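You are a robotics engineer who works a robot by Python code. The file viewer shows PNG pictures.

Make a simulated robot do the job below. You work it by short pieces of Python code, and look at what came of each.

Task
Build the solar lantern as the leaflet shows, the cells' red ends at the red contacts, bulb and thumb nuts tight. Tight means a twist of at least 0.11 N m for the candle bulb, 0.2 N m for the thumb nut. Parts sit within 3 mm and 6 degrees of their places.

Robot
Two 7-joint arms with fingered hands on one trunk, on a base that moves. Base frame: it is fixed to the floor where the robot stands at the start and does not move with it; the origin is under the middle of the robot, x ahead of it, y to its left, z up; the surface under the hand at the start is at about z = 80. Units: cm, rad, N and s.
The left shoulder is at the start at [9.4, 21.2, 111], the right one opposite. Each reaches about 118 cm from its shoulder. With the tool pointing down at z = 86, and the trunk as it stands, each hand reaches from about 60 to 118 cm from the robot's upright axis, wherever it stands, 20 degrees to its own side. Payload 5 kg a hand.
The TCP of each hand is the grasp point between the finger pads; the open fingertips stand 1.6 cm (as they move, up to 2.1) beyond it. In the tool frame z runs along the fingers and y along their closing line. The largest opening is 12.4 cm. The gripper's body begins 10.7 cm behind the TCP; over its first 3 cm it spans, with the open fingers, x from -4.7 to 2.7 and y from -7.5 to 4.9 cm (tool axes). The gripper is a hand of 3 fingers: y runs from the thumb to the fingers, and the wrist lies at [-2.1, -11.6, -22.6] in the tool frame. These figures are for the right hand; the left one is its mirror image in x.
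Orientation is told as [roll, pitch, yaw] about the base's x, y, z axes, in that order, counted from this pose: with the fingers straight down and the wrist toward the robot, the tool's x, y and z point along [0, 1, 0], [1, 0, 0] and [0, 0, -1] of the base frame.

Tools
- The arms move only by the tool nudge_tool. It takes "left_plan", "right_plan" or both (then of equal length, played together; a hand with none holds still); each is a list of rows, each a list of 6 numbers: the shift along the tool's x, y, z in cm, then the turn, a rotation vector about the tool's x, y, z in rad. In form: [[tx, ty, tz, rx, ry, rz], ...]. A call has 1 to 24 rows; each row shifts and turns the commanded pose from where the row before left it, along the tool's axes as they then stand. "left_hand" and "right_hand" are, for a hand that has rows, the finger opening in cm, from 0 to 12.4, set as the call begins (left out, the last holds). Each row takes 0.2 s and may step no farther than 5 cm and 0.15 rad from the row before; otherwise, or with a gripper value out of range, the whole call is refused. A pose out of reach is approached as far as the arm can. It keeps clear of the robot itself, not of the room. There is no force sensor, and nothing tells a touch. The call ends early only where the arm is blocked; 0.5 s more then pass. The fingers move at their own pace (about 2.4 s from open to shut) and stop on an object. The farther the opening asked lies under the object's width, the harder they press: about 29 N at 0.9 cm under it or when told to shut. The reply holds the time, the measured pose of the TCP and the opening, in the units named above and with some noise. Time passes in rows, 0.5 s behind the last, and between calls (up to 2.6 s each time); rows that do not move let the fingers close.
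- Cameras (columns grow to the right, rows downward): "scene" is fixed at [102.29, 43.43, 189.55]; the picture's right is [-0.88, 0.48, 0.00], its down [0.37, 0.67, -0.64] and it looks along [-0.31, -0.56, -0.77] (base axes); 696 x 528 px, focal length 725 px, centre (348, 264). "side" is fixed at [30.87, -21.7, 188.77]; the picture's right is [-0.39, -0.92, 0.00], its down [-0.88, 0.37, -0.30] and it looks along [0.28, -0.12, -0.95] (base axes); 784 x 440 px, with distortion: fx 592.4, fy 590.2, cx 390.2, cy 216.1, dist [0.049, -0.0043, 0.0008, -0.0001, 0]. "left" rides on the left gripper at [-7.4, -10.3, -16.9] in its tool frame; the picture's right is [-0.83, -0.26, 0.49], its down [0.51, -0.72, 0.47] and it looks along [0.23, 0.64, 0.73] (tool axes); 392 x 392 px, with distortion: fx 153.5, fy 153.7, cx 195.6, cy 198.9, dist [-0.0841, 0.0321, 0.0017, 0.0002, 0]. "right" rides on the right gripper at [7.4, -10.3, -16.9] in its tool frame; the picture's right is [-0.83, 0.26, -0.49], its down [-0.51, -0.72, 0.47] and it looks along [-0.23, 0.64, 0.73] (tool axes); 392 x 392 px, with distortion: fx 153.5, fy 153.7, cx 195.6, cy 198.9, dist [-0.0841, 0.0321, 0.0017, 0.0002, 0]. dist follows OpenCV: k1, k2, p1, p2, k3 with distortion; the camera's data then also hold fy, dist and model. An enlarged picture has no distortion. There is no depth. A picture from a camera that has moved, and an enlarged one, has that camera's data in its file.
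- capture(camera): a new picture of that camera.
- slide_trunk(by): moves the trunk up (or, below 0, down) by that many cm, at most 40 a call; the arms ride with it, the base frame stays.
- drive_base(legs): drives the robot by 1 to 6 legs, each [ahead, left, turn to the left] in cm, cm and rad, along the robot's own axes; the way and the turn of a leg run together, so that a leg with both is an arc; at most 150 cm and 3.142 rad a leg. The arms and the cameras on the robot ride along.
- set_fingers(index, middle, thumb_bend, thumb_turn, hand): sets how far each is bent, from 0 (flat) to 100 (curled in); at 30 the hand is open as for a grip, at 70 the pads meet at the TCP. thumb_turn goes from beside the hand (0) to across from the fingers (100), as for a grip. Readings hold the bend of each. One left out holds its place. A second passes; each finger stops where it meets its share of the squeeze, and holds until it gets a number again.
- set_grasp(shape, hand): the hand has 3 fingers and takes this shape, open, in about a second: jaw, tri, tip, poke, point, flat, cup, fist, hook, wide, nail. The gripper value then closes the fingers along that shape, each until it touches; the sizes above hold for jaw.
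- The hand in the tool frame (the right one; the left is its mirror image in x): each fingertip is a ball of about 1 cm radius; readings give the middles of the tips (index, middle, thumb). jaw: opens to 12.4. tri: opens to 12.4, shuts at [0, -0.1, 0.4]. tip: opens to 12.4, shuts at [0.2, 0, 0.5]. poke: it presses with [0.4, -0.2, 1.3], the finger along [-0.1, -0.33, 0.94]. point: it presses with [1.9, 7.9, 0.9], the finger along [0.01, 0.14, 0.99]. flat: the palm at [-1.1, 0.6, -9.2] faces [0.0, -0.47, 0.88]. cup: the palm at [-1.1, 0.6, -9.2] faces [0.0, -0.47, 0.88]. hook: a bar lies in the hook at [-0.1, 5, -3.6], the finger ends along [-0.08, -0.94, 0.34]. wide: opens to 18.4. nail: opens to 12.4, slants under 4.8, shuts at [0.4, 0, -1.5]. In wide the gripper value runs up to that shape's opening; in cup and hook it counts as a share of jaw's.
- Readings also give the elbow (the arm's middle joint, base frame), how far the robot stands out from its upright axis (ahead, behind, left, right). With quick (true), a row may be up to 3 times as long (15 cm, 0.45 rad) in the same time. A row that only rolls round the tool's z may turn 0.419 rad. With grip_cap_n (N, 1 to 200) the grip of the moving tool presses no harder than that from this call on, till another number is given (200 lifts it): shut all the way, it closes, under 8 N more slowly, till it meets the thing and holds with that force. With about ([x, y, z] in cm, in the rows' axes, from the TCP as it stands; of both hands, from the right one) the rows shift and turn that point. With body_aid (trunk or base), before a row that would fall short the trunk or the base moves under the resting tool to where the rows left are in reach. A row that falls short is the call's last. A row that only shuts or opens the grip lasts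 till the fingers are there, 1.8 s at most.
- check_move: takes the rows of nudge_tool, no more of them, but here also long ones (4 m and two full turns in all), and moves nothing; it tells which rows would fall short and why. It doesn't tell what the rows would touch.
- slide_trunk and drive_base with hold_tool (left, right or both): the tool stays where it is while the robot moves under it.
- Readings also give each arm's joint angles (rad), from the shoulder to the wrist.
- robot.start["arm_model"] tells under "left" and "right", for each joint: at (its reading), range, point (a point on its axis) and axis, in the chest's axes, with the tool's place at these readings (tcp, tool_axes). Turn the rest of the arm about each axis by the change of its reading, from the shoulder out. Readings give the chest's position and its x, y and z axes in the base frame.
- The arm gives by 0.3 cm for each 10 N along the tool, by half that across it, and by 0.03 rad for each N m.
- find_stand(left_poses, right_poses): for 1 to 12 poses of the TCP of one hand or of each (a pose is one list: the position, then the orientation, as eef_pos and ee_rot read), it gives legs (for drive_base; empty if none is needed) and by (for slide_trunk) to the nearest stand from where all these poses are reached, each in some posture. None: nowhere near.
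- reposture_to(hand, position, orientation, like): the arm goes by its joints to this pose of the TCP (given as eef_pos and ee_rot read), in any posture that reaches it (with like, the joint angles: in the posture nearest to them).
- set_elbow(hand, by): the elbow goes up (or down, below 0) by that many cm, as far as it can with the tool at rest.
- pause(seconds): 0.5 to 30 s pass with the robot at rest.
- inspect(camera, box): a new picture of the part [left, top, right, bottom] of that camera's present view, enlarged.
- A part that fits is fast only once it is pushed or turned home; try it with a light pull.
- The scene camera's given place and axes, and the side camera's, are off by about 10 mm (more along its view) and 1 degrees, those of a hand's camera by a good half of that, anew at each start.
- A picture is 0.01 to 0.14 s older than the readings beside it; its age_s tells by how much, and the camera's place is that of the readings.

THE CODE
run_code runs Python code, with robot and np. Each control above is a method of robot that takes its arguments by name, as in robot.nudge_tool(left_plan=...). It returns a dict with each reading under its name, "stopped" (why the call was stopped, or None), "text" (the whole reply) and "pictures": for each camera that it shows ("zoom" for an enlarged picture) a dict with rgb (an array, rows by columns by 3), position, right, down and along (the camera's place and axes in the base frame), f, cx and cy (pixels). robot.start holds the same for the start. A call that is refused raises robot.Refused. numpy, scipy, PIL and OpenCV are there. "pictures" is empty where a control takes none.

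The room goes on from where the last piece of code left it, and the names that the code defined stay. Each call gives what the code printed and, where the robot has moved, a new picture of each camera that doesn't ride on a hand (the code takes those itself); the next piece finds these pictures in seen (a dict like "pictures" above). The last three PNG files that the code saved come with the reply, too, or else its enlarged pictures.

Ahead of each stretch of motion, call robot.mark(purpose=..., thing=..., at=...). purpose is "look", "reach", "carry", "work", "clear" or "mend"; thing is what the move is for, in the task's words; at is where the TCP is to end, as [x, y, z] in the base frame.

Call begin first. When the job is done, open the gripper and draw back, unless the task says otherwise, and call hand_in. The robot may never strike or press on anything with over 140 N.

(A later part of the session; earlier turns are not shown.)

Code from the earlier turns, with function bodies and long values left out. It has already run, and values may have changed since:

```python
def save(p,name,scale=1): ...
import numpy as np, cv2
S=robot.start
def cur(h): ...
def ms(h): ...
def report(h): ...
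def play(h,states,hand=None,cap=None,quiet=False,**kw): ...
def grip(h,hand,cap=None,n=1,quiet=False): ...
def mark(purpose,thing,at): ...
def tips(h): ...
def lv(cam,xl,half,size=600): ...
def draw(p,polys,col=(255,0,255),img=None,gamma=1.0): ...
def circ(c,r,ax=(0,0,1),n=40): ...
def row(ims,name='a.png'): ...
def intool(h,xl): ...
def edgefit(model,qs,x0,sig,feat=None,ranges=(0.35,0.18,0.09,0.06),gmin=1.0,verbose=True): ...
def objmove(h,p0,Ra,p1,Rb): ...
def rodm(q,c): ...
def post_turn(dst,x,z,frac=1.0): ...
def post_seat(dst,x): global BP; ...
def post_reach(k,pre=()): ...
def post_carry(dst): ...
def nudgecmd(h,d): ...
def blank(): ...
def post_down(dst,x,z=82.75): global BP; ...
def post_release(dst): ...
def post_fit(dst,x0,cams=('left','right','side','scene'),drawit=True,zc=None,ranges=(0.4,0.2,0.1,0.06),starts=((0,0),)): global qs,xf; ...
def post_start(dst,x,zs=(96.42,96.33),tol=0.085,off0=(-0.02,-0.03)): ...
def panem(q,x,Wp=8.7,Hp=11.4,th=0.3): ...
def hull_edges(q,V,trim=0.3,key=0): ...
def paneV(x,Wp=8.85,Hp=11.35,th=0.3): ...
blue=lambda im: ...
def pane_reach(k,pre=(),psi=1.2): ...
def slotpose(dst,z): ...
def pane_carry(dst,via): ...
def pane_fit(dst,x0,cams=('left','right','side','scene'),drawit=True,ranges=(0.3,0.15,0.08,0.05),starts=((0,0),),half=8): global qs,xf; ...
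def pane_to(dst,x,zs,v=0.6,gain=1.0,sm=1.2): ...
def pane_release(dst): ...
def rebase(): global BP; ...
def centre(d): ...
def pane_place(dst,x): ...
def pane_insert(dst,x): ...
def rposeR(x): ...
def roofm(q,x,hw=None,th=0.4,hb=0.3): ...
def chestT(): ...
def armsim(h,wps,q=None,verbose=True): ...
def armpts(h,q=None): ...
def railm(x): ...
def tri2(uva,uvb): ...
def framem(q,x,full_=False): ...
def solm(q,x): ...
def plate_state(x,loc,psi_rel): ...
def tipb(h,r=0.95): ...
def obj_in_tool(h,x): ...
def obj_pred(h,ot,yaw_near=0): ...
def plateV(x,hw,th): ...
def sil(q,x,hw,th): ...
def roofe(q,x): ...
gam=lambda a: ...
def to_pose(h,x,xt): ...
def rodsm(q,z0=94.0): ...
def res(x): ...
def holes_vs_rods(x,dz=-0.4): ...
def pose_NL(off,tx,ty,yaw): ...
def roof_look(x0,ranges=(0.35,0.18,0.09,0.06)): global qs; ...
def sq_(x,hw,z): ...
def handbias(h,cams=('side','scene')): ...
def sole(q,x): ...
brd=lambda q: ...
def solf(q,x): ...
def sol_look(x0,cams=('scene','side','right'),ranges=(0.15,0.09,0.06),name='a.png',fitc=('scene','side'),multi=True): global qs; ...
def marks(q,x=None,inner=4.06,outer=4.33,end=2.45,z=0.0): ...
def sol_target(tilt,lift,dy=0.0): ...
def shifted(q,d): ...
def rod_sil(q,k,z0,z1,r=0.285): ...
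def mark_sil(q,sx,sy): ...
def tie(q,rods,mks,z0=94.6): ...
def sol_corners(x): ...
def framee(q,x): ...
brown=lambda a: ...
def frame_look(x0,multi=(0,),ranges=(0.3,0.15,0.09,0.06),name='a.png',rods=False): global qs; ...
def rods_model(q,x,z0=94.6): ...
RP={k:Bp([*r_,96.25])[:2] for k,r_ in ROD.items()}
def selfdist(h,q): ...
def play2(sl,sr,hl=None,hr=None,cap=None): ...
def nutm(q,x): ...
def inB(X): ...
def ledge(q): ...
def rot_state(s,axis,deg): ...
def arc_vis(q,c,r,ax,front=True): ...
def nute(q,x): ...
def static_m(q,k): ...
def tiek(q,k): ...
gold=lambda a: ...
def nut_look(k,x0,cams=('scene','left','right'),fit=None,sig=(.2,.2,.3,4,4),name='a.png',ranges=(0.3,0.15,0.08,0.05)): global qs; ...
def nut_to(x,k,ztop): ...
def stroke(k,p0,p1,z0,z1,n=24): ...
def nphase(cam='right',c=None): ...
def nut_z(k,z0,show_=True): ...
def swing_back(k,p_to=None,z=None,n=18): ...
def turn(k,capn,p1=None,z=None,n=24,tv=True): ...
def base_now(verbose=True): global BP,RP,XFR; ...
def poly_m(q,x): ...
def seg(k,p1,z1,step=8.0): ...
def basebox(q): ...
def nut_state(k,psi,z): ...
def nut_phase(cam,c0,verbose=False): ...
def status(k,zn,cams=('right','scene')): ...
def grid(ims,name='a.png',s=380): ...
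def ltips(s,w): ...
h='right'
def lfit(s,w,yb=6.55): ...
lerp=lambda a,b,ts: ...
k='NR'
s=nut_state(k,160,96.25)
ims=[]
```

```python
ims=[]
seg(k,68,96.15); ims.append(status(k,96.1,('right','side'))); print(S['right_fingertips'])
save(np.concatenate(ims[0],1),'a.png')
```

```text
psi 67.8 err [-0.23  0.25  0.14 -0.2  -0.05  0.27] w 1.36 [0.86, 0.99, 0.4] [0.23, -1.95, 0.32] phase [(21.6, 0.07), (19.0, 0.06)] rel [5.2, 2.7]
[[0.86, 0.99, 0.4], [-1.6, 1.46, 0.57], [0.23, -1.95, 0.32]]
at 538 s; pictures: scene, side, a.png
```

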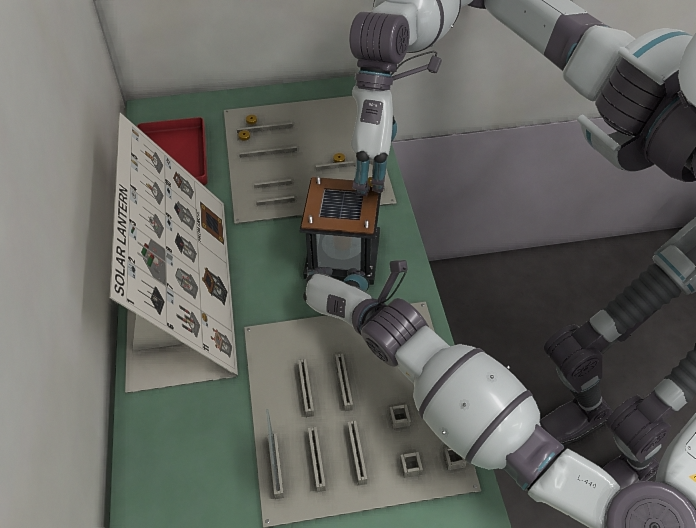

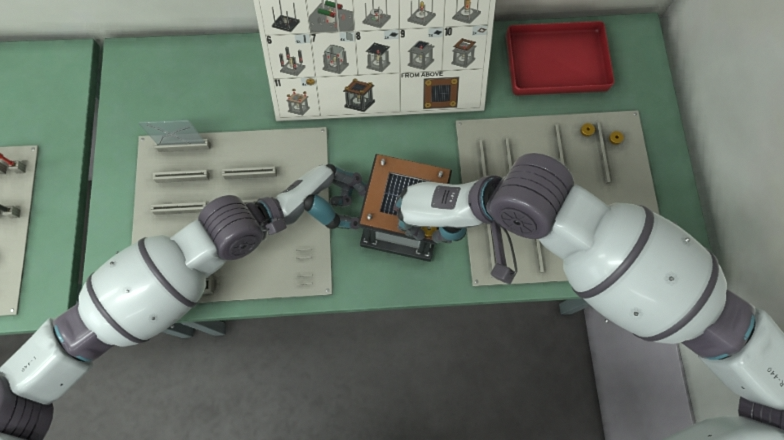

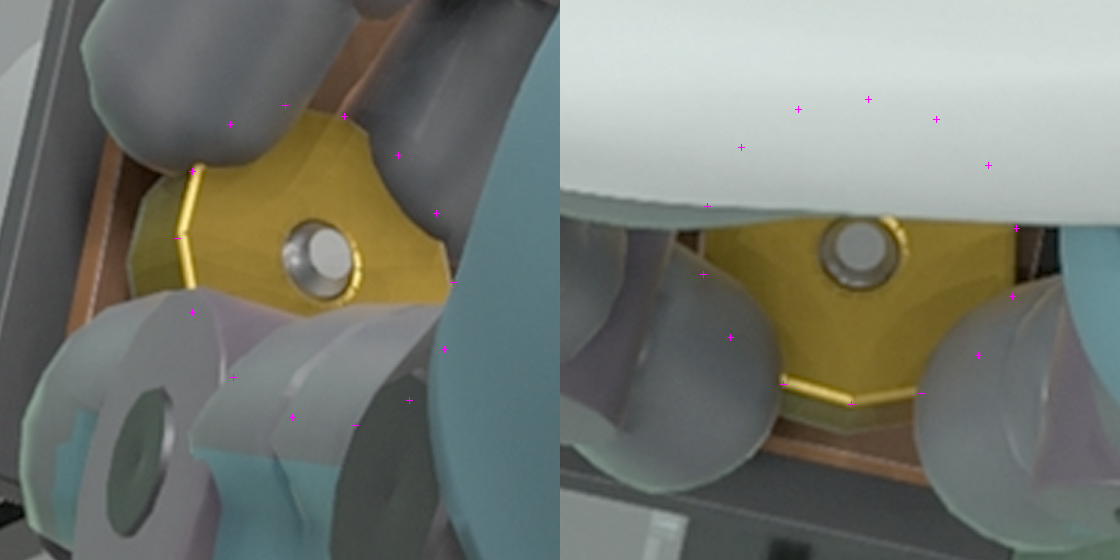

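```python
NTIP=np.array([-0.1,-0.05])
s=nut_state(k,68,96.0); c=cur(h)
play(h,[c+(s-c)*0.5,s],hand=0,cap=14,quiet=True); 
ims=[status(k,96.1,('right','side'))]; print(S['right_fingertips']); report('left')
save(np.concatenate(ims[0],1),'a.png')
```

```text
psi 67.9 err [-0.37  0.21  0.27 -0.09 -0.    0.2 ] w 1.29 [0.82, 0.84, 0.44] [0.23, -1.95, 0.32] phase [(20.7, 0.03), (23.5, 0.03)] rel [4.2, 7.0]
[[0.82, 0.84, 0.44], [-1.6, 1.46, 0.57], [0.23, -1.95, 0.32]]
left t 538.6 at [  1.24   6.1   83.42 -13.83 -53.26  14.67] err [-0.1   0.19  0.92 -0.6  -0.35 -0.19] w 3.23 bend [62.0, 94.0, 59.0, 100.0] stop None
at 539 s; pictures: scene, side, a.png
```

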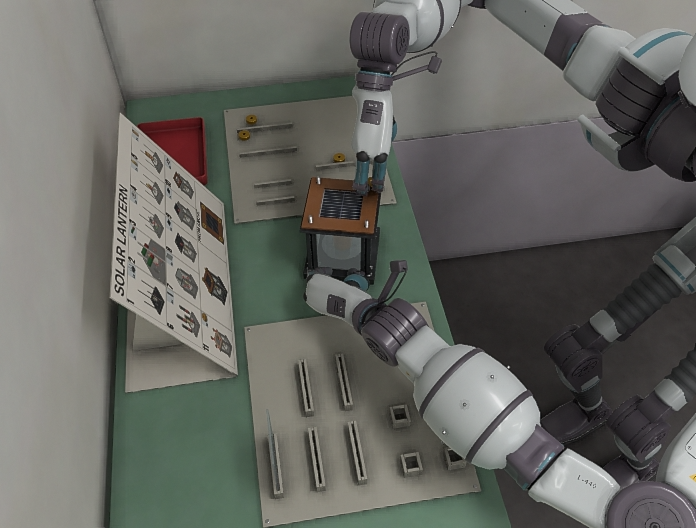

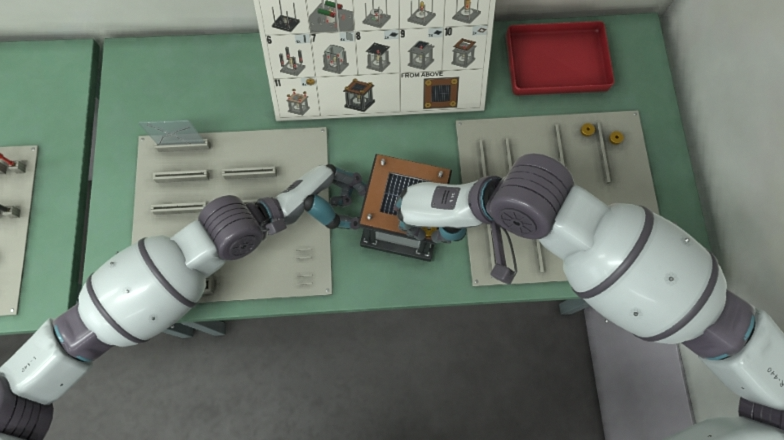

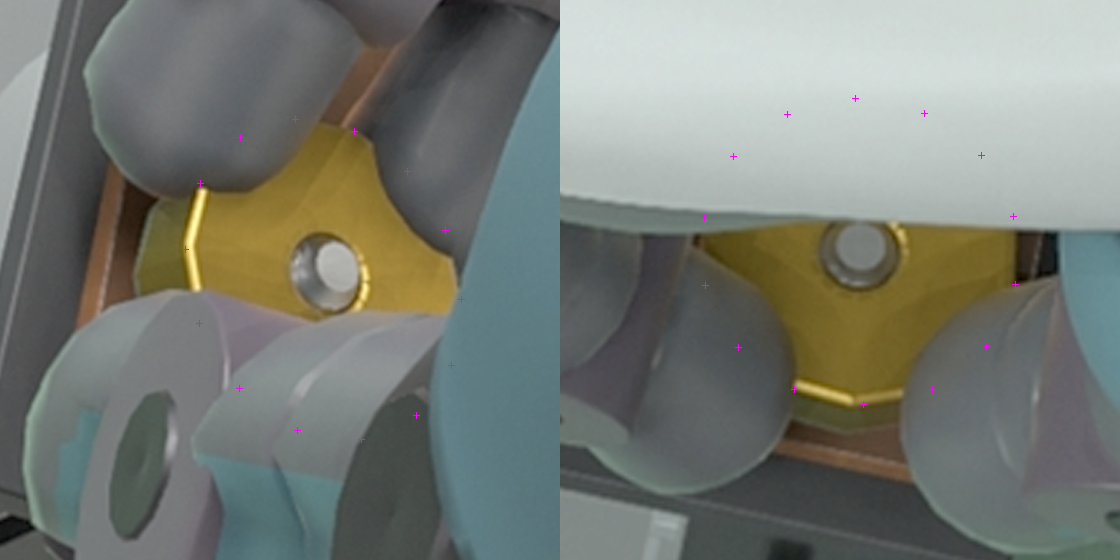

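```python
def rod_in_tool(k,zn=96.1):
    out=[];ims=[]
    q=lv('right',[*RP[k],zn],2.2,620)
    x=edgefit(lambda q_,x:[circ(np.array([x[0],x[1],zn-0.02]),0.36),circ(np.array([x[0],x[1],96.25]),0.2)],[q],list(RP[k]),(.3,.3),feat=gam,ranges=(0.25,0.12,0.06),verbose=False)
    print('rod seen',np.round(x,2),'RP',RP[k].round(2),'in tool',intool(h,[*x,zn]).round(2),'model',intool(h,[*RP[k],zn]).round(2))
    im=draw(q,[circ(np.array([x[0],x[1],zn-0.02]),0.36),circ(np.array([x[0],x[1],96.25]),0.2)],gamma=0.7)
    return draw(q,[[t] for t in tips(h)],(0,255,255),im)
i1=rod_in_tool(k)
q=lv('side',[*RP[k],96],3.2,620); i2=draw(q,tipb(h,1.0)(q)+[circ(np.array([*RP[k],96.1]),1.3),circ(np.array([*RP[k],96.1]),0.35)],gamma=0.7)
q=lv('right',[*RP[k],96],3.2,620); i3=draw(q,tipb(h,1.0)(q)+[circ(np.array([*RP[k],96.1]),1.3),circ(np.array([*RP[k],96.1]),0.35)],gamma=0.7)
row([i1,i2,i3],'a.png'); report(h); print(S['right_fingertips'])
```

```text
rod seen [-6.55 -4.46] RP [-6.76 -4.44] in tool [-0.76 -0.02  0.16] model [-0.56 -0.08  0.16]
right t 538.6 at [-7.25 -4.15 96.27 67.91 -0.    0.2 ] err [-0.37  0.21  0.27 -0.09 -0.    0.2 ] w 1.29 bend [71.0, 67.0, 63.0, 100.0] stop None
[[0.82, 0.84, 0.44], [-1.6, 1.46, 0.57], [0.23, -1.95, 0.32]]
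at 539 s; pictures: a.png
```

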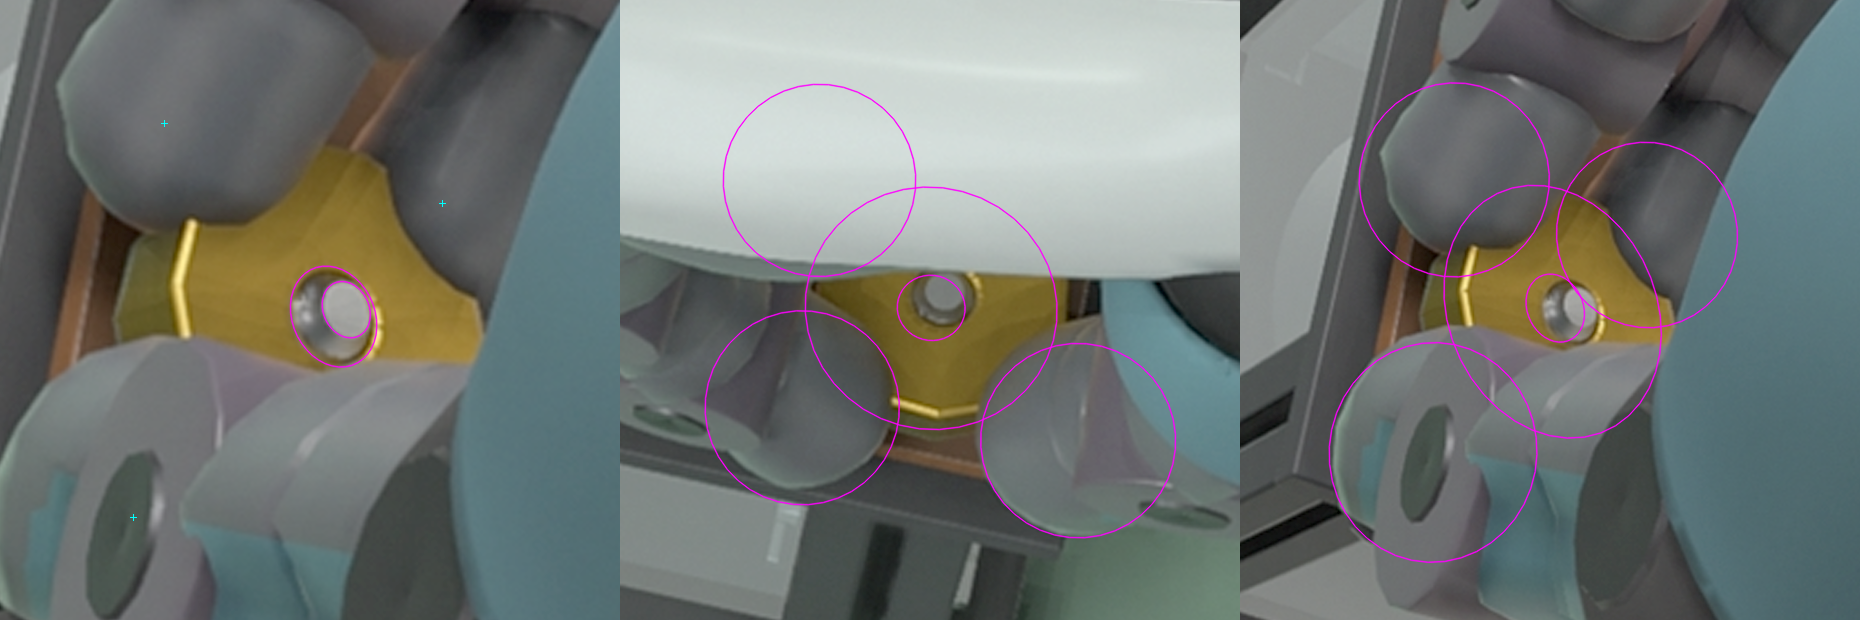

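```python
NTIP=np.array([-0.05,-0.08])
c=cur(h); s=nut_state(k,68,96.15)+[0.06,0,0,0,0,0]
play(h,[c,c,c+(s-c)*0.5,s],hand=3.2,quiet=True)
qs_,m_=base_now()
ims=[status(k,96.1,('right','side'))]; print(S['right_fingertips']); report('left')
i1=rod_in_tool(k)
row([cv2.resize(i,(620,620)) for i in ims[0]]+[i1],'a.png')
```

```text
BP [ -0.42  -1.1  -14.79] 115 frame [ -0.37  -1.16 -14.77]
psi 68.0 err [-0.2   0.26  0.16 -0.04  0.1   0.16] w 3.14 [0.77, 2.31, 0.51] [0.02, -2.69, 0.38] phase [(19.9, 0.17), (20.1, 0.14)] rel [3.4, 3.6]
[[0.77, 2.31, 0.51], [-1.57, 2.53, 0.47], [0.02, -2.69, 0.38]]
left t 540.8 at [  1.25   6.11  83.39 -13.79 -53.24  14.76] err [-0.09  0.21  0.89 -0.55 -0.32 -0.1 ] w 3.27 bend [62.0, 94.0, 59.0, 100.0] stop None
rod seen [-6.63 -4.5 ] RP [-6.53 -4.66] in tool [-0.46 -0.26  0.21] model [-0.62 -0.37  0.21]
at 541 s; pictures: scene, side, a.png
```

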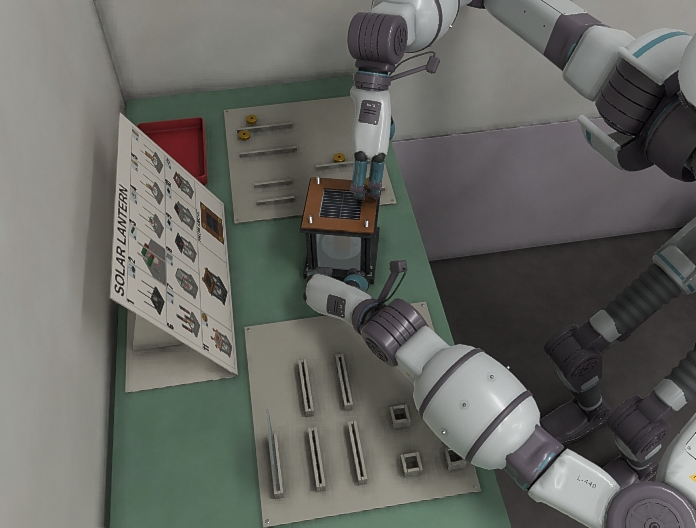

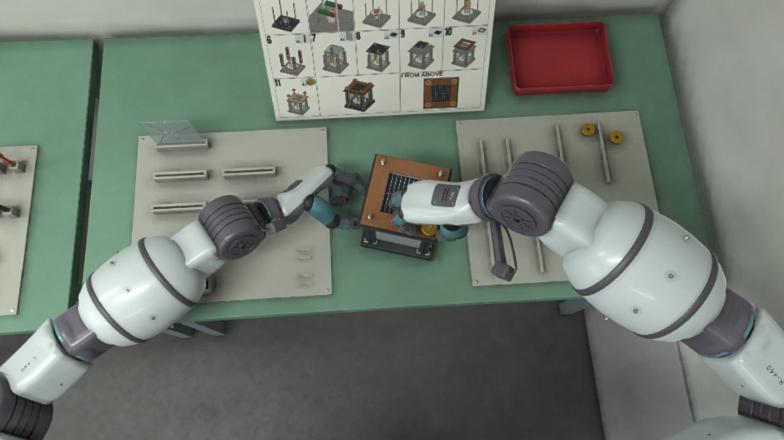

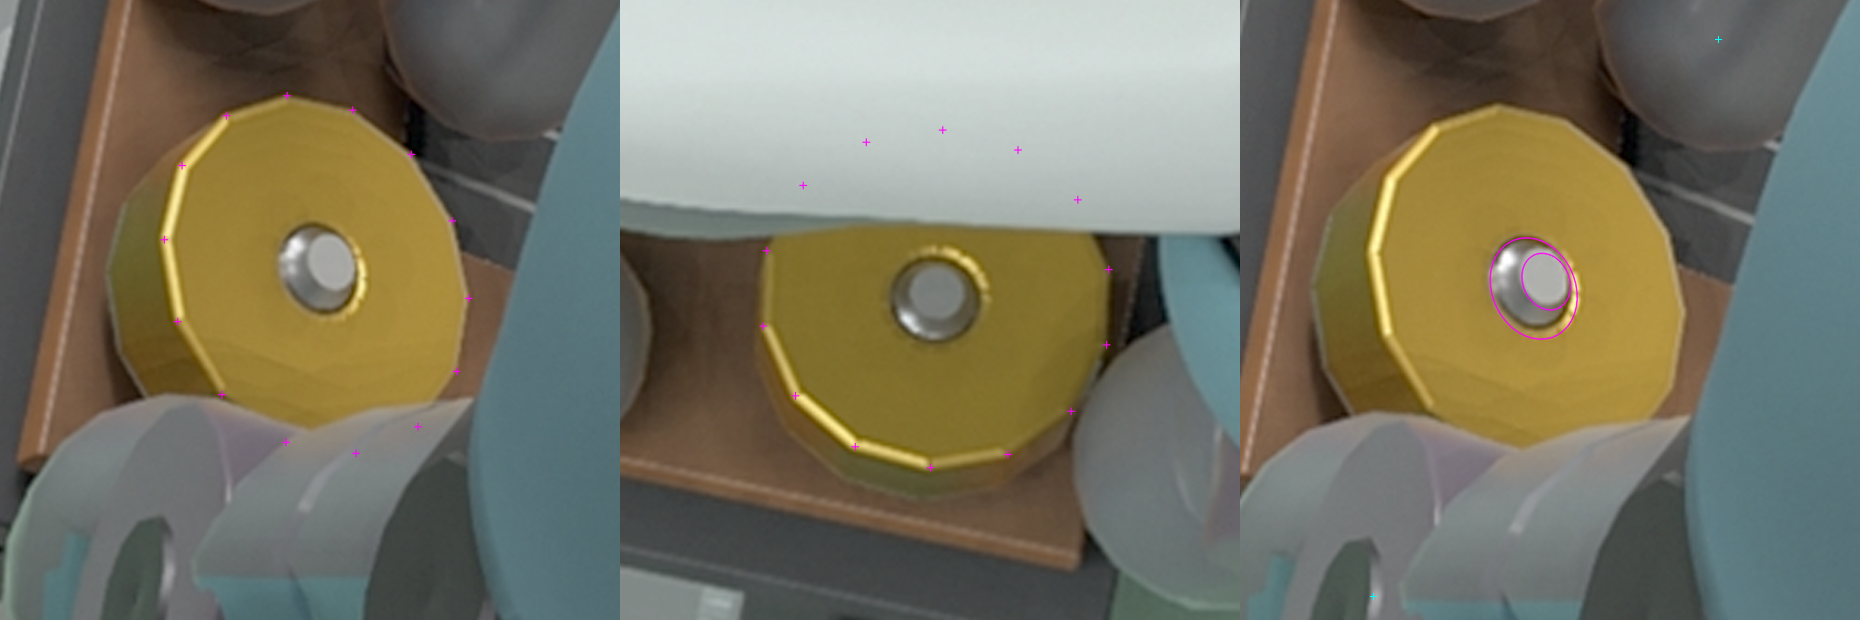

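```python
NTIP=np.array([-0.1,-0.1]); ERR=np.array([-0.18,0.24])
c=cur(h); s=nut_state(k,68,96.05); print(c,s)
play(h,[c+(s-c)*0.6,s],quiet=True)
i1=rod_in_tool(k); report(h)
play(h,[s],hand=0,cap=18,quiet=True)
ims=[status(k,96.1,('right','side'))]; print(S['right_fingertips'])
i2=rod_in_tool(k)
row([i1,i2,cv2.resize(ims[0][1],(620,620))],'a.png')
```

```text
[-6.762 -4.354 96.15  68.     0.     0.   ] [-6.522 -4.649 96.05  68.     0.     0.   ]
rod seen [-6.6  -4.59] RP [-6.53 -4.66] in tool [-0.16 -0.13  0.25] model [-0.25 -0.17  0.25]
right t 541.6 at [-6.69 -4.41 96.35 67.91  0.08  0.19] err [-0.17  0.24  0.3  -0.09  0.08  0.19] w 3.15 bend [60.0, 60.0, 60.0, 100.0] stop None
psi 67.7 err [-0.04  0.2   0.46 -0.27  0.25  0.02] w 1.16 [0.98, 1.24, 0.63] [0.0, -2.56, 0.24] phase [(19.3, 0.07), (19.6, 0.08)] rel [3.0, 3.3]
[[0.98, 1.24, 0.63], [-1.63, 0.82, 0.46], [0.0, -2.56, 0.24]]
rod seen [-6.45 -4.66] RP [-6.53 -4.66] in tool [-0.18 -0.15  0.41] model [-0.12 -0.18  0.41]
at 543 s; pictures: scene, side, a.png
```

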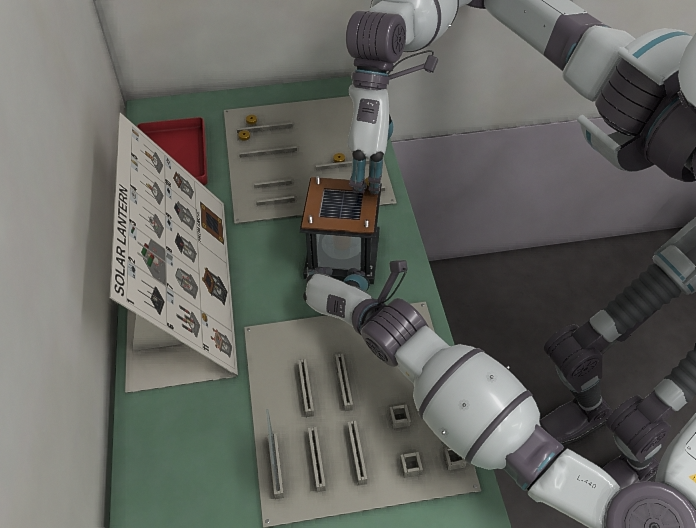

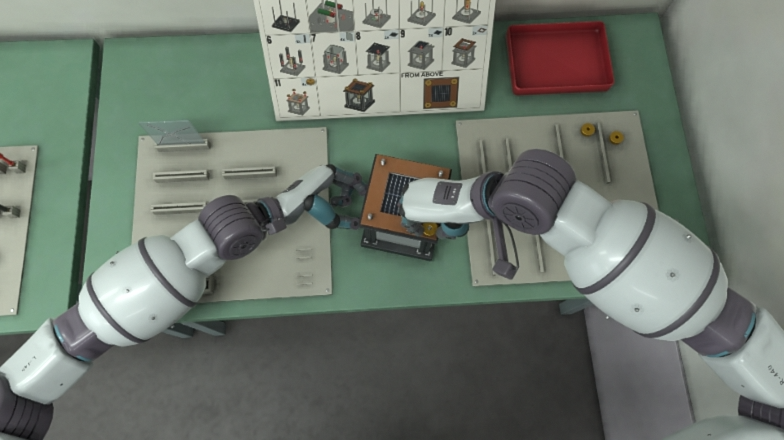

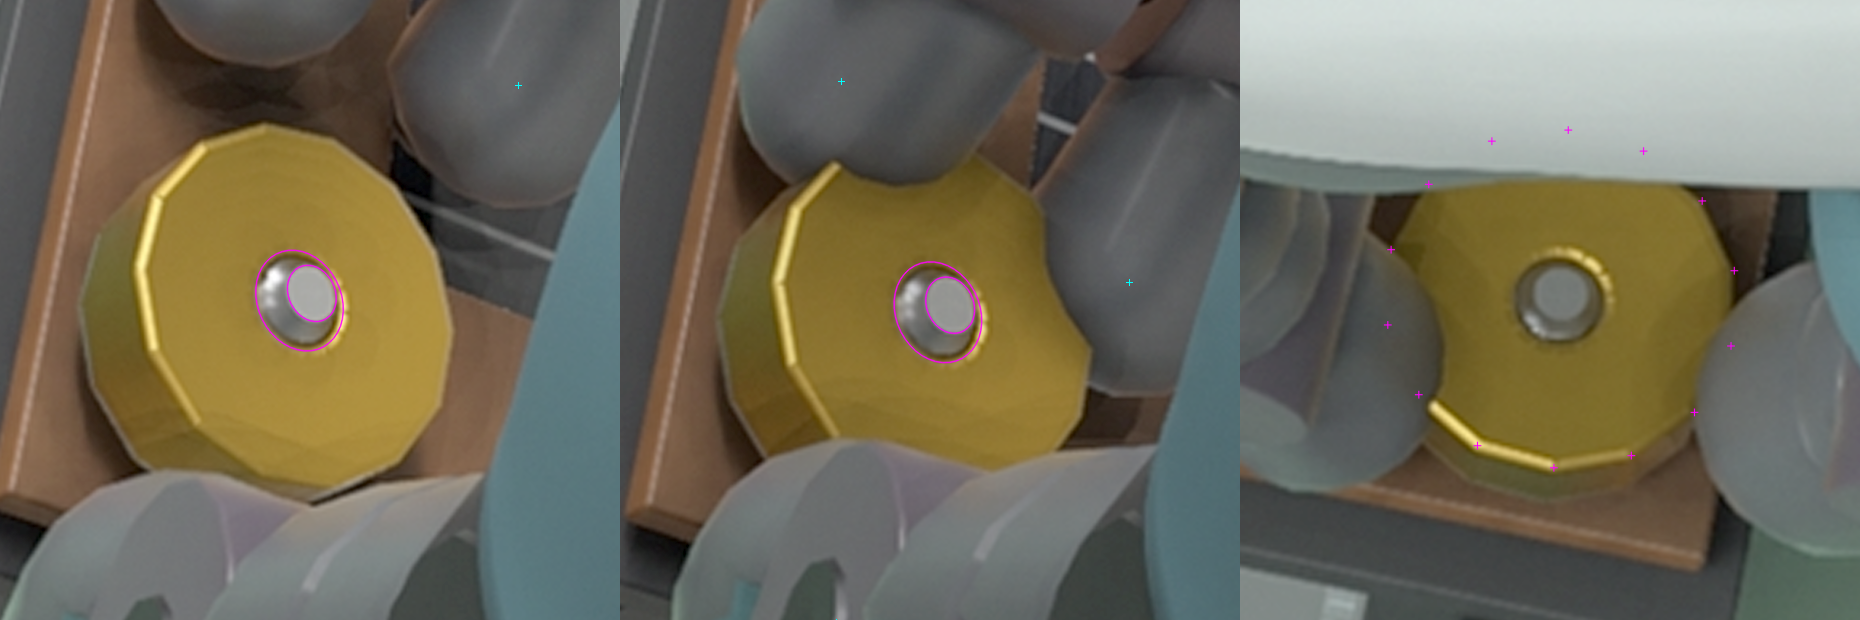

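```python
play(h,[cur(h)]*2,quiet=True)
ims=[status(k,96.1,('right','side'))]; print(S['right_fingertips']); report(h)
i2=rod_in_tool(k)
q=lv('scene',[*RP[k],96.5],4,620); i3=draw(q,tipb(h,1.0)(q),gamma=0.7)
row([i3,i2,cv2.resize(ims[0][1],(620,620))],'a.png'); print(S['text'][-900:])
```

```text
psi 68.0 err [-0.2   0.04  0.33 -0.01  0.05  0.22] w 0.54 [0.91, 1.05, 0.61] [-0.19, -1.87, 0.22] phase [(20.6, 0.06), (18.1, 0.11)] rel [4.0, 1.5]
[[0.91, 1.05, 0.61], [-1.58, 0.49, 0.43], [-0.19, -1.87, 0.22]]
right t 544.0 at [-6.72 -4.61 96.38 67.99  0.05  0.22] err [-0.2   0.04  0.33 -0.01  0.05  0.22] w 0.54 bend [68.0, 71.0, 64.0, 100.0] stop None
rod seen [-6.62 -4.68] RP [-6.53 -4.66] in tool [-0.12 -0.02  0.28] model [-0.2   0.03  0.27]
dth: 3.25
left_shape: tip
left_bend: [62.0, 94.0, 59.0, 100.0]
left_fingertips: [[-0.32, 2.3, 0.43], [1.15, -0.49, -5.99], [-0.22, -2.63, 0.28]]
left_joint angles: [1.745, 0.325, -1.389, 1.705, 1.368, -0.586, 0.969]
left_elbow: [51.73, 33.26, 92.06]
right_eef_pos: [52.54, -38.66, 96.25]
right_ee_rot: [0.004, 0.0, 0.829]
right_width: 0.54
right_shape: jaw
right_bend: [68.0, 71.0, 64.0, 100.0]
right_fingertips: [[0.91, 1.05, 0.61], [-1.58, 0.49, 0.43], [-0.19, -1.87, 0.22]]
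right_joint angles: [2.564, 1.677, -1.738, 2.236, 1.845, -1.141, -0.276]
right_elbow: [8.34, -68.96, 109.83]
right joints allow a turn about the tool's z of: [2.793, -2.967]
trunk travel left (down, up): [-30.0, 26.3]
robot x, y, heading: [0.04, 0.28, 0.003]
stands out: [73.9, 29.4, 40.7, 77.1]
chest position: [7.63, 0.01, 112.28]
chest axes: [[0.8208, -0.0004, -0.5712], [0.0001, 1.0, -0.0006], [0.5712, 0.0004, 0.8208]]
at 544 s; pictures: scene, side, a.png
```

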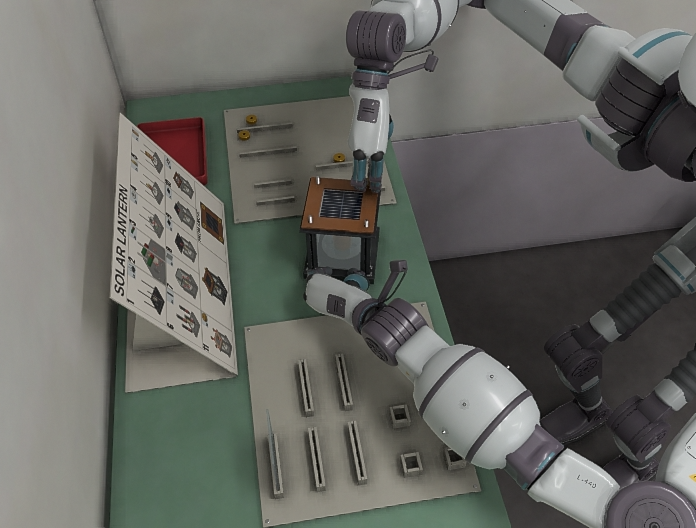

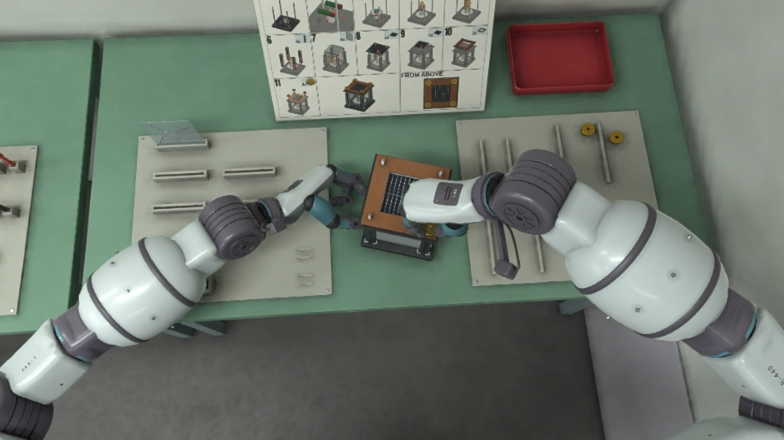

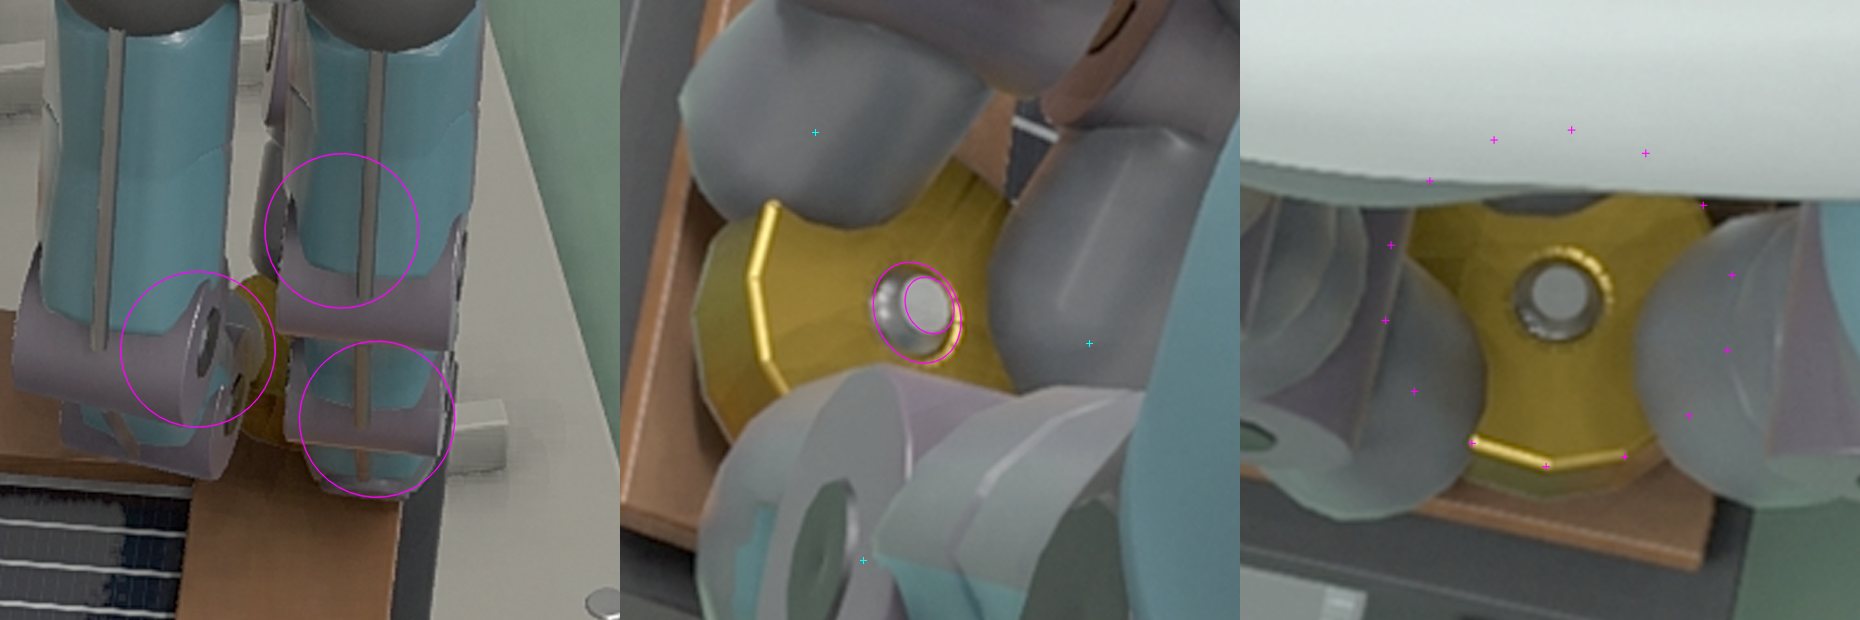

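```python
ERR=np.array([-0.2,0.12])
c=cur(h)
def arc(k,dps,z=None):
    """turn about the held nut from the present command"""
    c=cur(h); z=c[2] if z is None else z; d=c-nut_state(k,c[3],c[2])
    return [nut_state(k,c[3]+p,z)+d for p in dps]
play(h,arc(k,[-10,-22,-30]),quiet=True)
ims=[status(k,96.1,('right','side'))]; print(S['right_fingertips']); report(h)
i2=rod_in_tool(k)
row([cv2.resize(ims[0][0],(620,620)),i2,cv2.resize(ims[0][1],(620,620))],'a.png')
```

```text
psi 38.0 err [-0.06  0.2   0.48 -0.02 -0.02  0.07] w 0.24 [0.8, 0.96, 0.64] [-0.66, -1.73, 0.18] phase [(12.5, 0.06), (11.1, 0.13)] rel [0.2, 24.6]
[[0.8, 0.96, 0.64], [-1.52, 0.5, 0.46], [-0.66, -1.73, 0.18]]
right t 545.1 at [-6.43 -4.52 96.53 37.98 -0.02  0.07] err [-0.06  0.2   0.48 -0.02 -0.02  0.07] w 0.24 bend [67.0, 71.0, 64.0, 100.0] stop None
rod seen [-6.48 -4.69] RP [-6.53 -4.66] in tool [-0.1  -0.15  0.43] model [-0.06 -0.17  0.43]
at 545 s; pictures: scene, side, a.png
```

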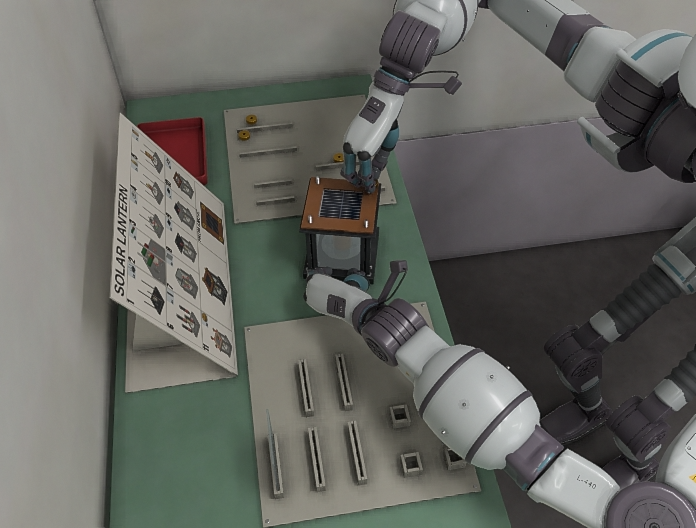

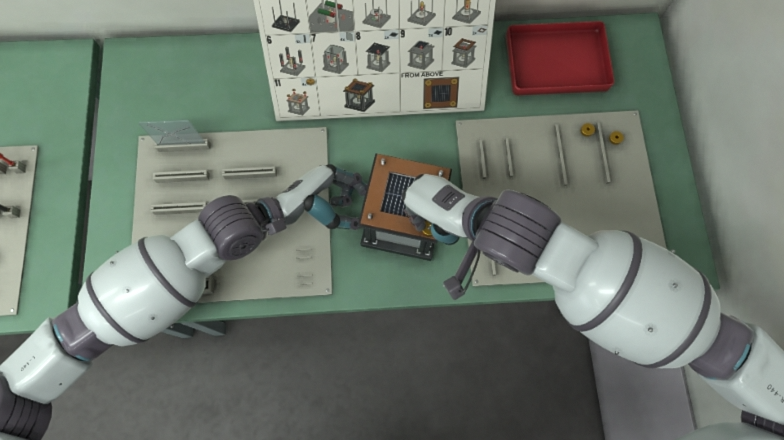

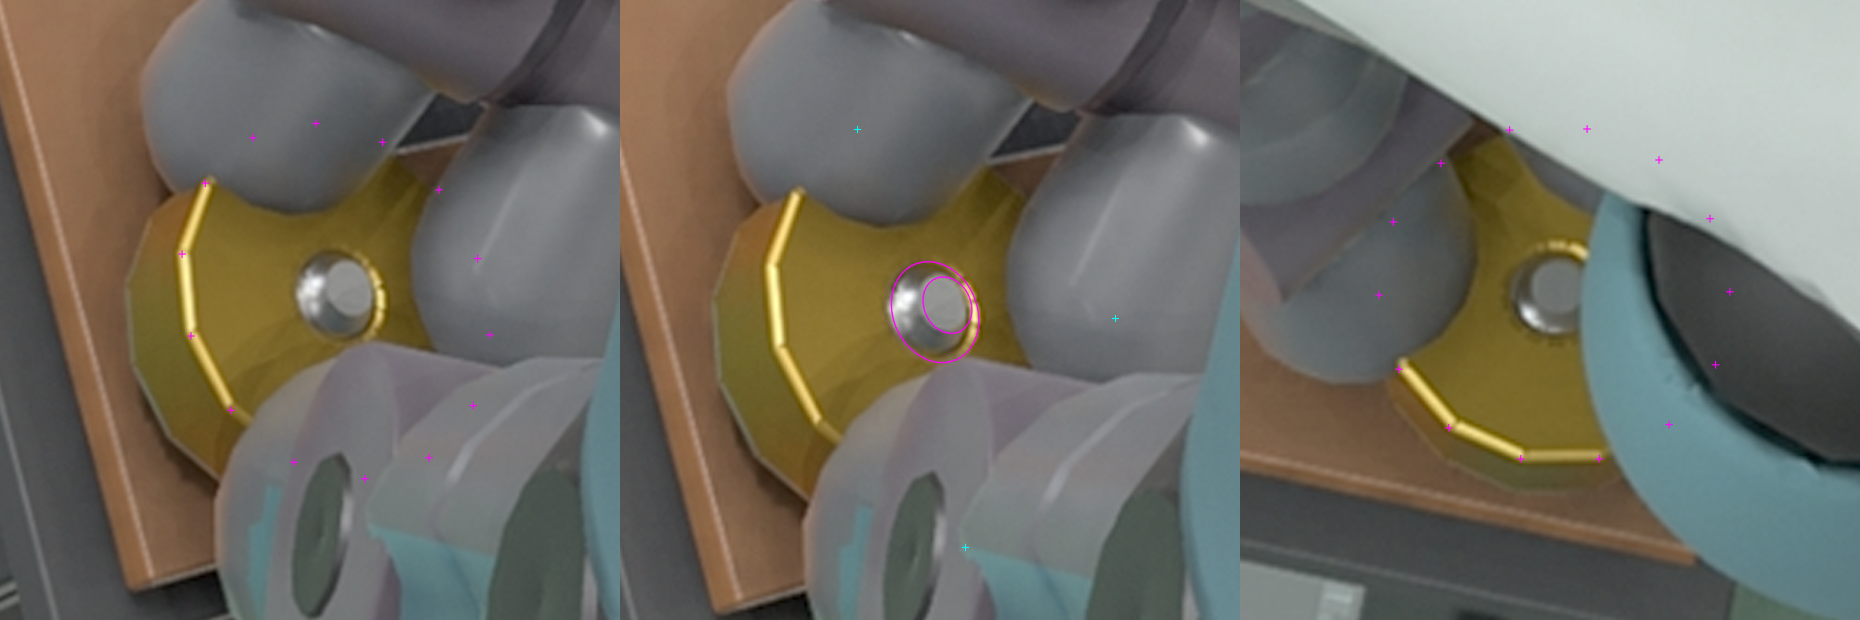

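```python
play(h,arc(k,[-8,-16],z=95.85),quiet=True)
ims=[status(k,96.1,('right','side','scene'))]; print(S['right_fingertips']); report(h)
i2=rod_in_tool(k)
row([cv2.resize(i,(620,620)) for i in ims[0]],'a.png')
```

```text
psi 22.3 err [-0.08  0.42  0.76  0.3   0.15 -0.02] w 0.01 [0.83, 0.86, 0.61] [-0.94, -1.59, 0.27] phase [(8.3, 0.18), (1.5, 0.07), (7.0, 0.14)] rel [11.7, 5.0, 10.4]
[[0.83, 0.86, 0.61], [-1.64, 0.47, 0.47], [-0.94, -1.59, 0.27]]
right t 545.9 at [-6.37 -4.34 96.61 22.3   0.15 -0.02] err [-0.08  0.42  0.76  0.3   0.15 -0.02] w 0.01 bend [67.0, 71.0, 65.0, 100.0] stop None
rod seen [-6.44 -4.65] RP [-6.53 -4.66] in tool [-0.26 -0.18  0.51] model [-0.24 -0.27  0.51]
at 546 s; pictures: scene, side, a.png
```

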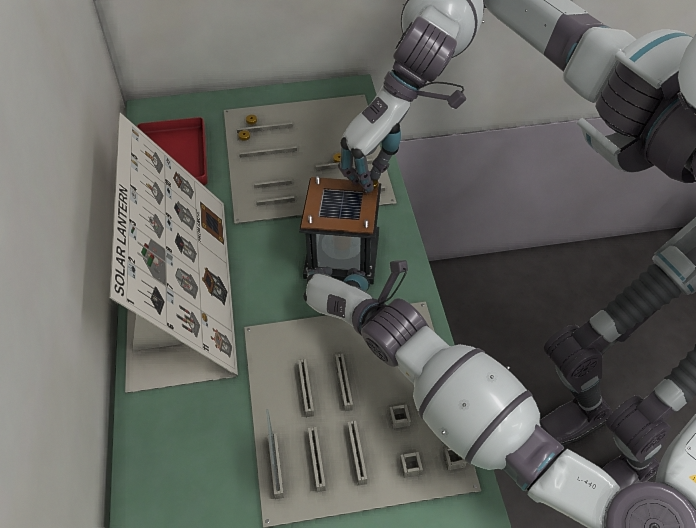

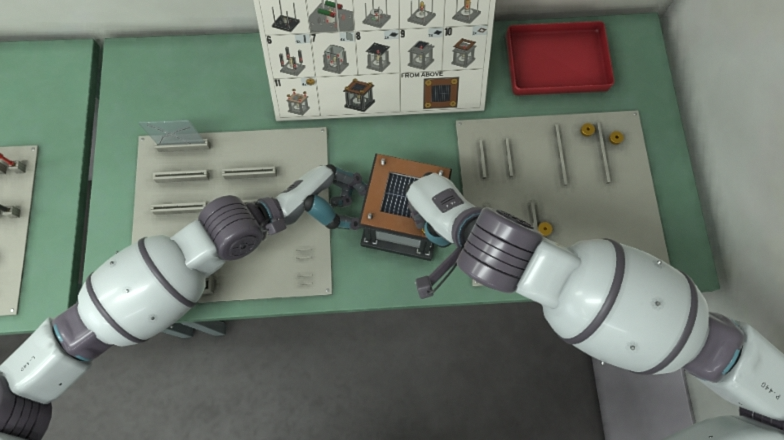

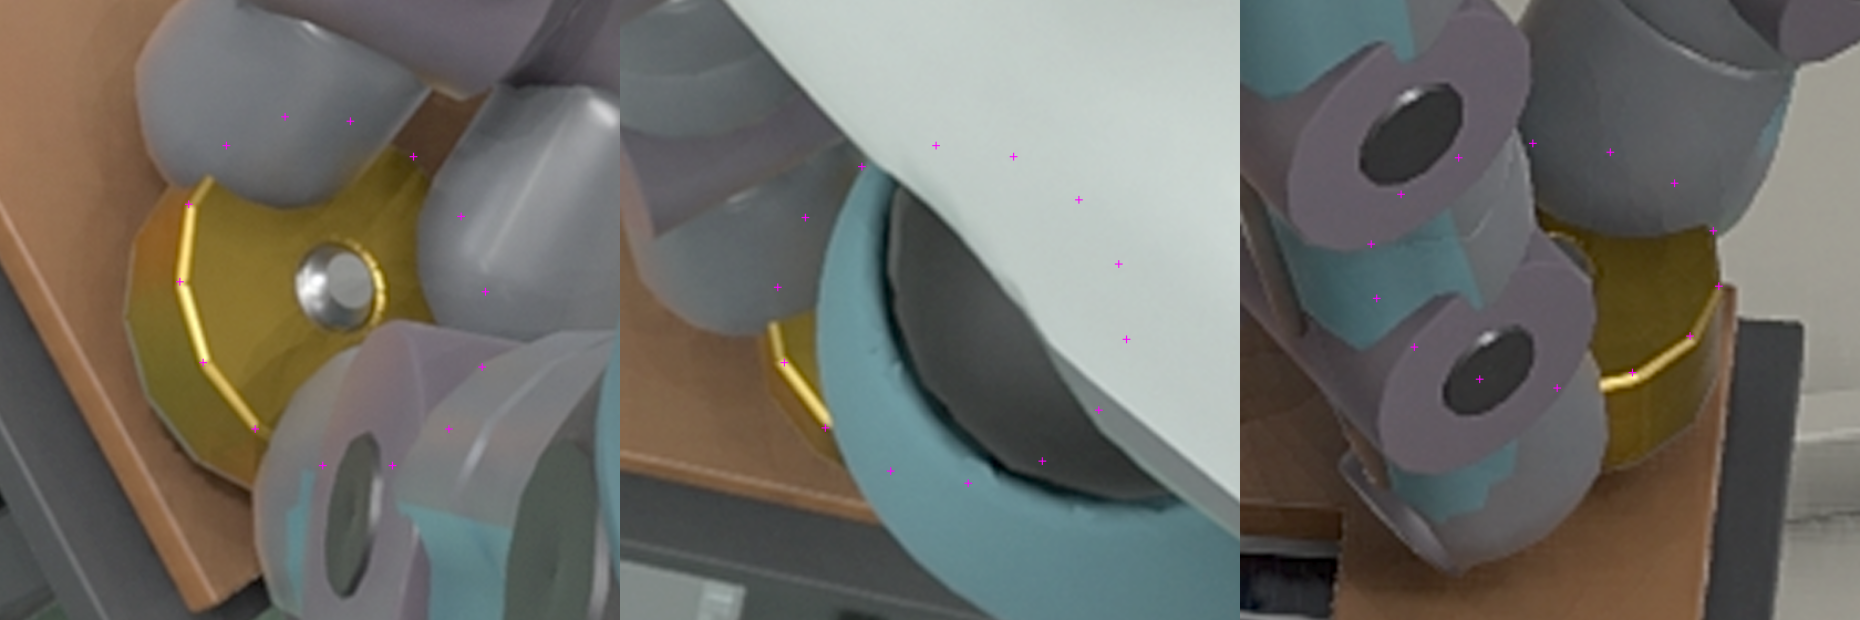

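```python
mark('clear','thumb nut',cur(h)[:3]+[0,0,0.7])
c=cur(h); m0=ms(h)
play(h,[c+[0,0,0.25,0,0,0],c+[0,0,0.5,0,0,0],c+[0,0,0.65,0,0,0],c+[0,0,0.7,0,0,0]],hand=4.4)
qs_,m_=base_now()
ims=[status(k,96.1,('right','scene'))]; print(S['right_fingertips'])
z,i3=nut_z(k,96.09)
row([cv2.resize(i,(620,620)) for i in ims[0]]+[i3],'a.png')
```

```text
right t 547.1 at [-6.29 -4.56 96.79 21.86  0.19 -0.08] err [-0.01  0.21  0.24 -0.14  0.19 -0.08] w 4.58 bend [56.0, 56.0, 55.0, 100.0] stop None
BP [ -0.38  -1.13 -14.79] 115 frame [ -0.34  -1.19 -14.83]
psi 21.9 err [-0.01  0.21  0.24 -0.14  0.19 -0.08] w 4.58 [0.8, 3.23, 0.46] [-0.05, -3.37, 0.43] phase [(8.4, 0.11), (7.4, 0.14)] rel [12.3, 11.3]
[[0.8, 3.23, 0.46], [-1.66, 3.21, 0.52], [-0.05, -3.37, 0.43]]
nut top z 96.083 dx -0.03 inl 55
at 547 s; pictures: scene, side, a.png
```

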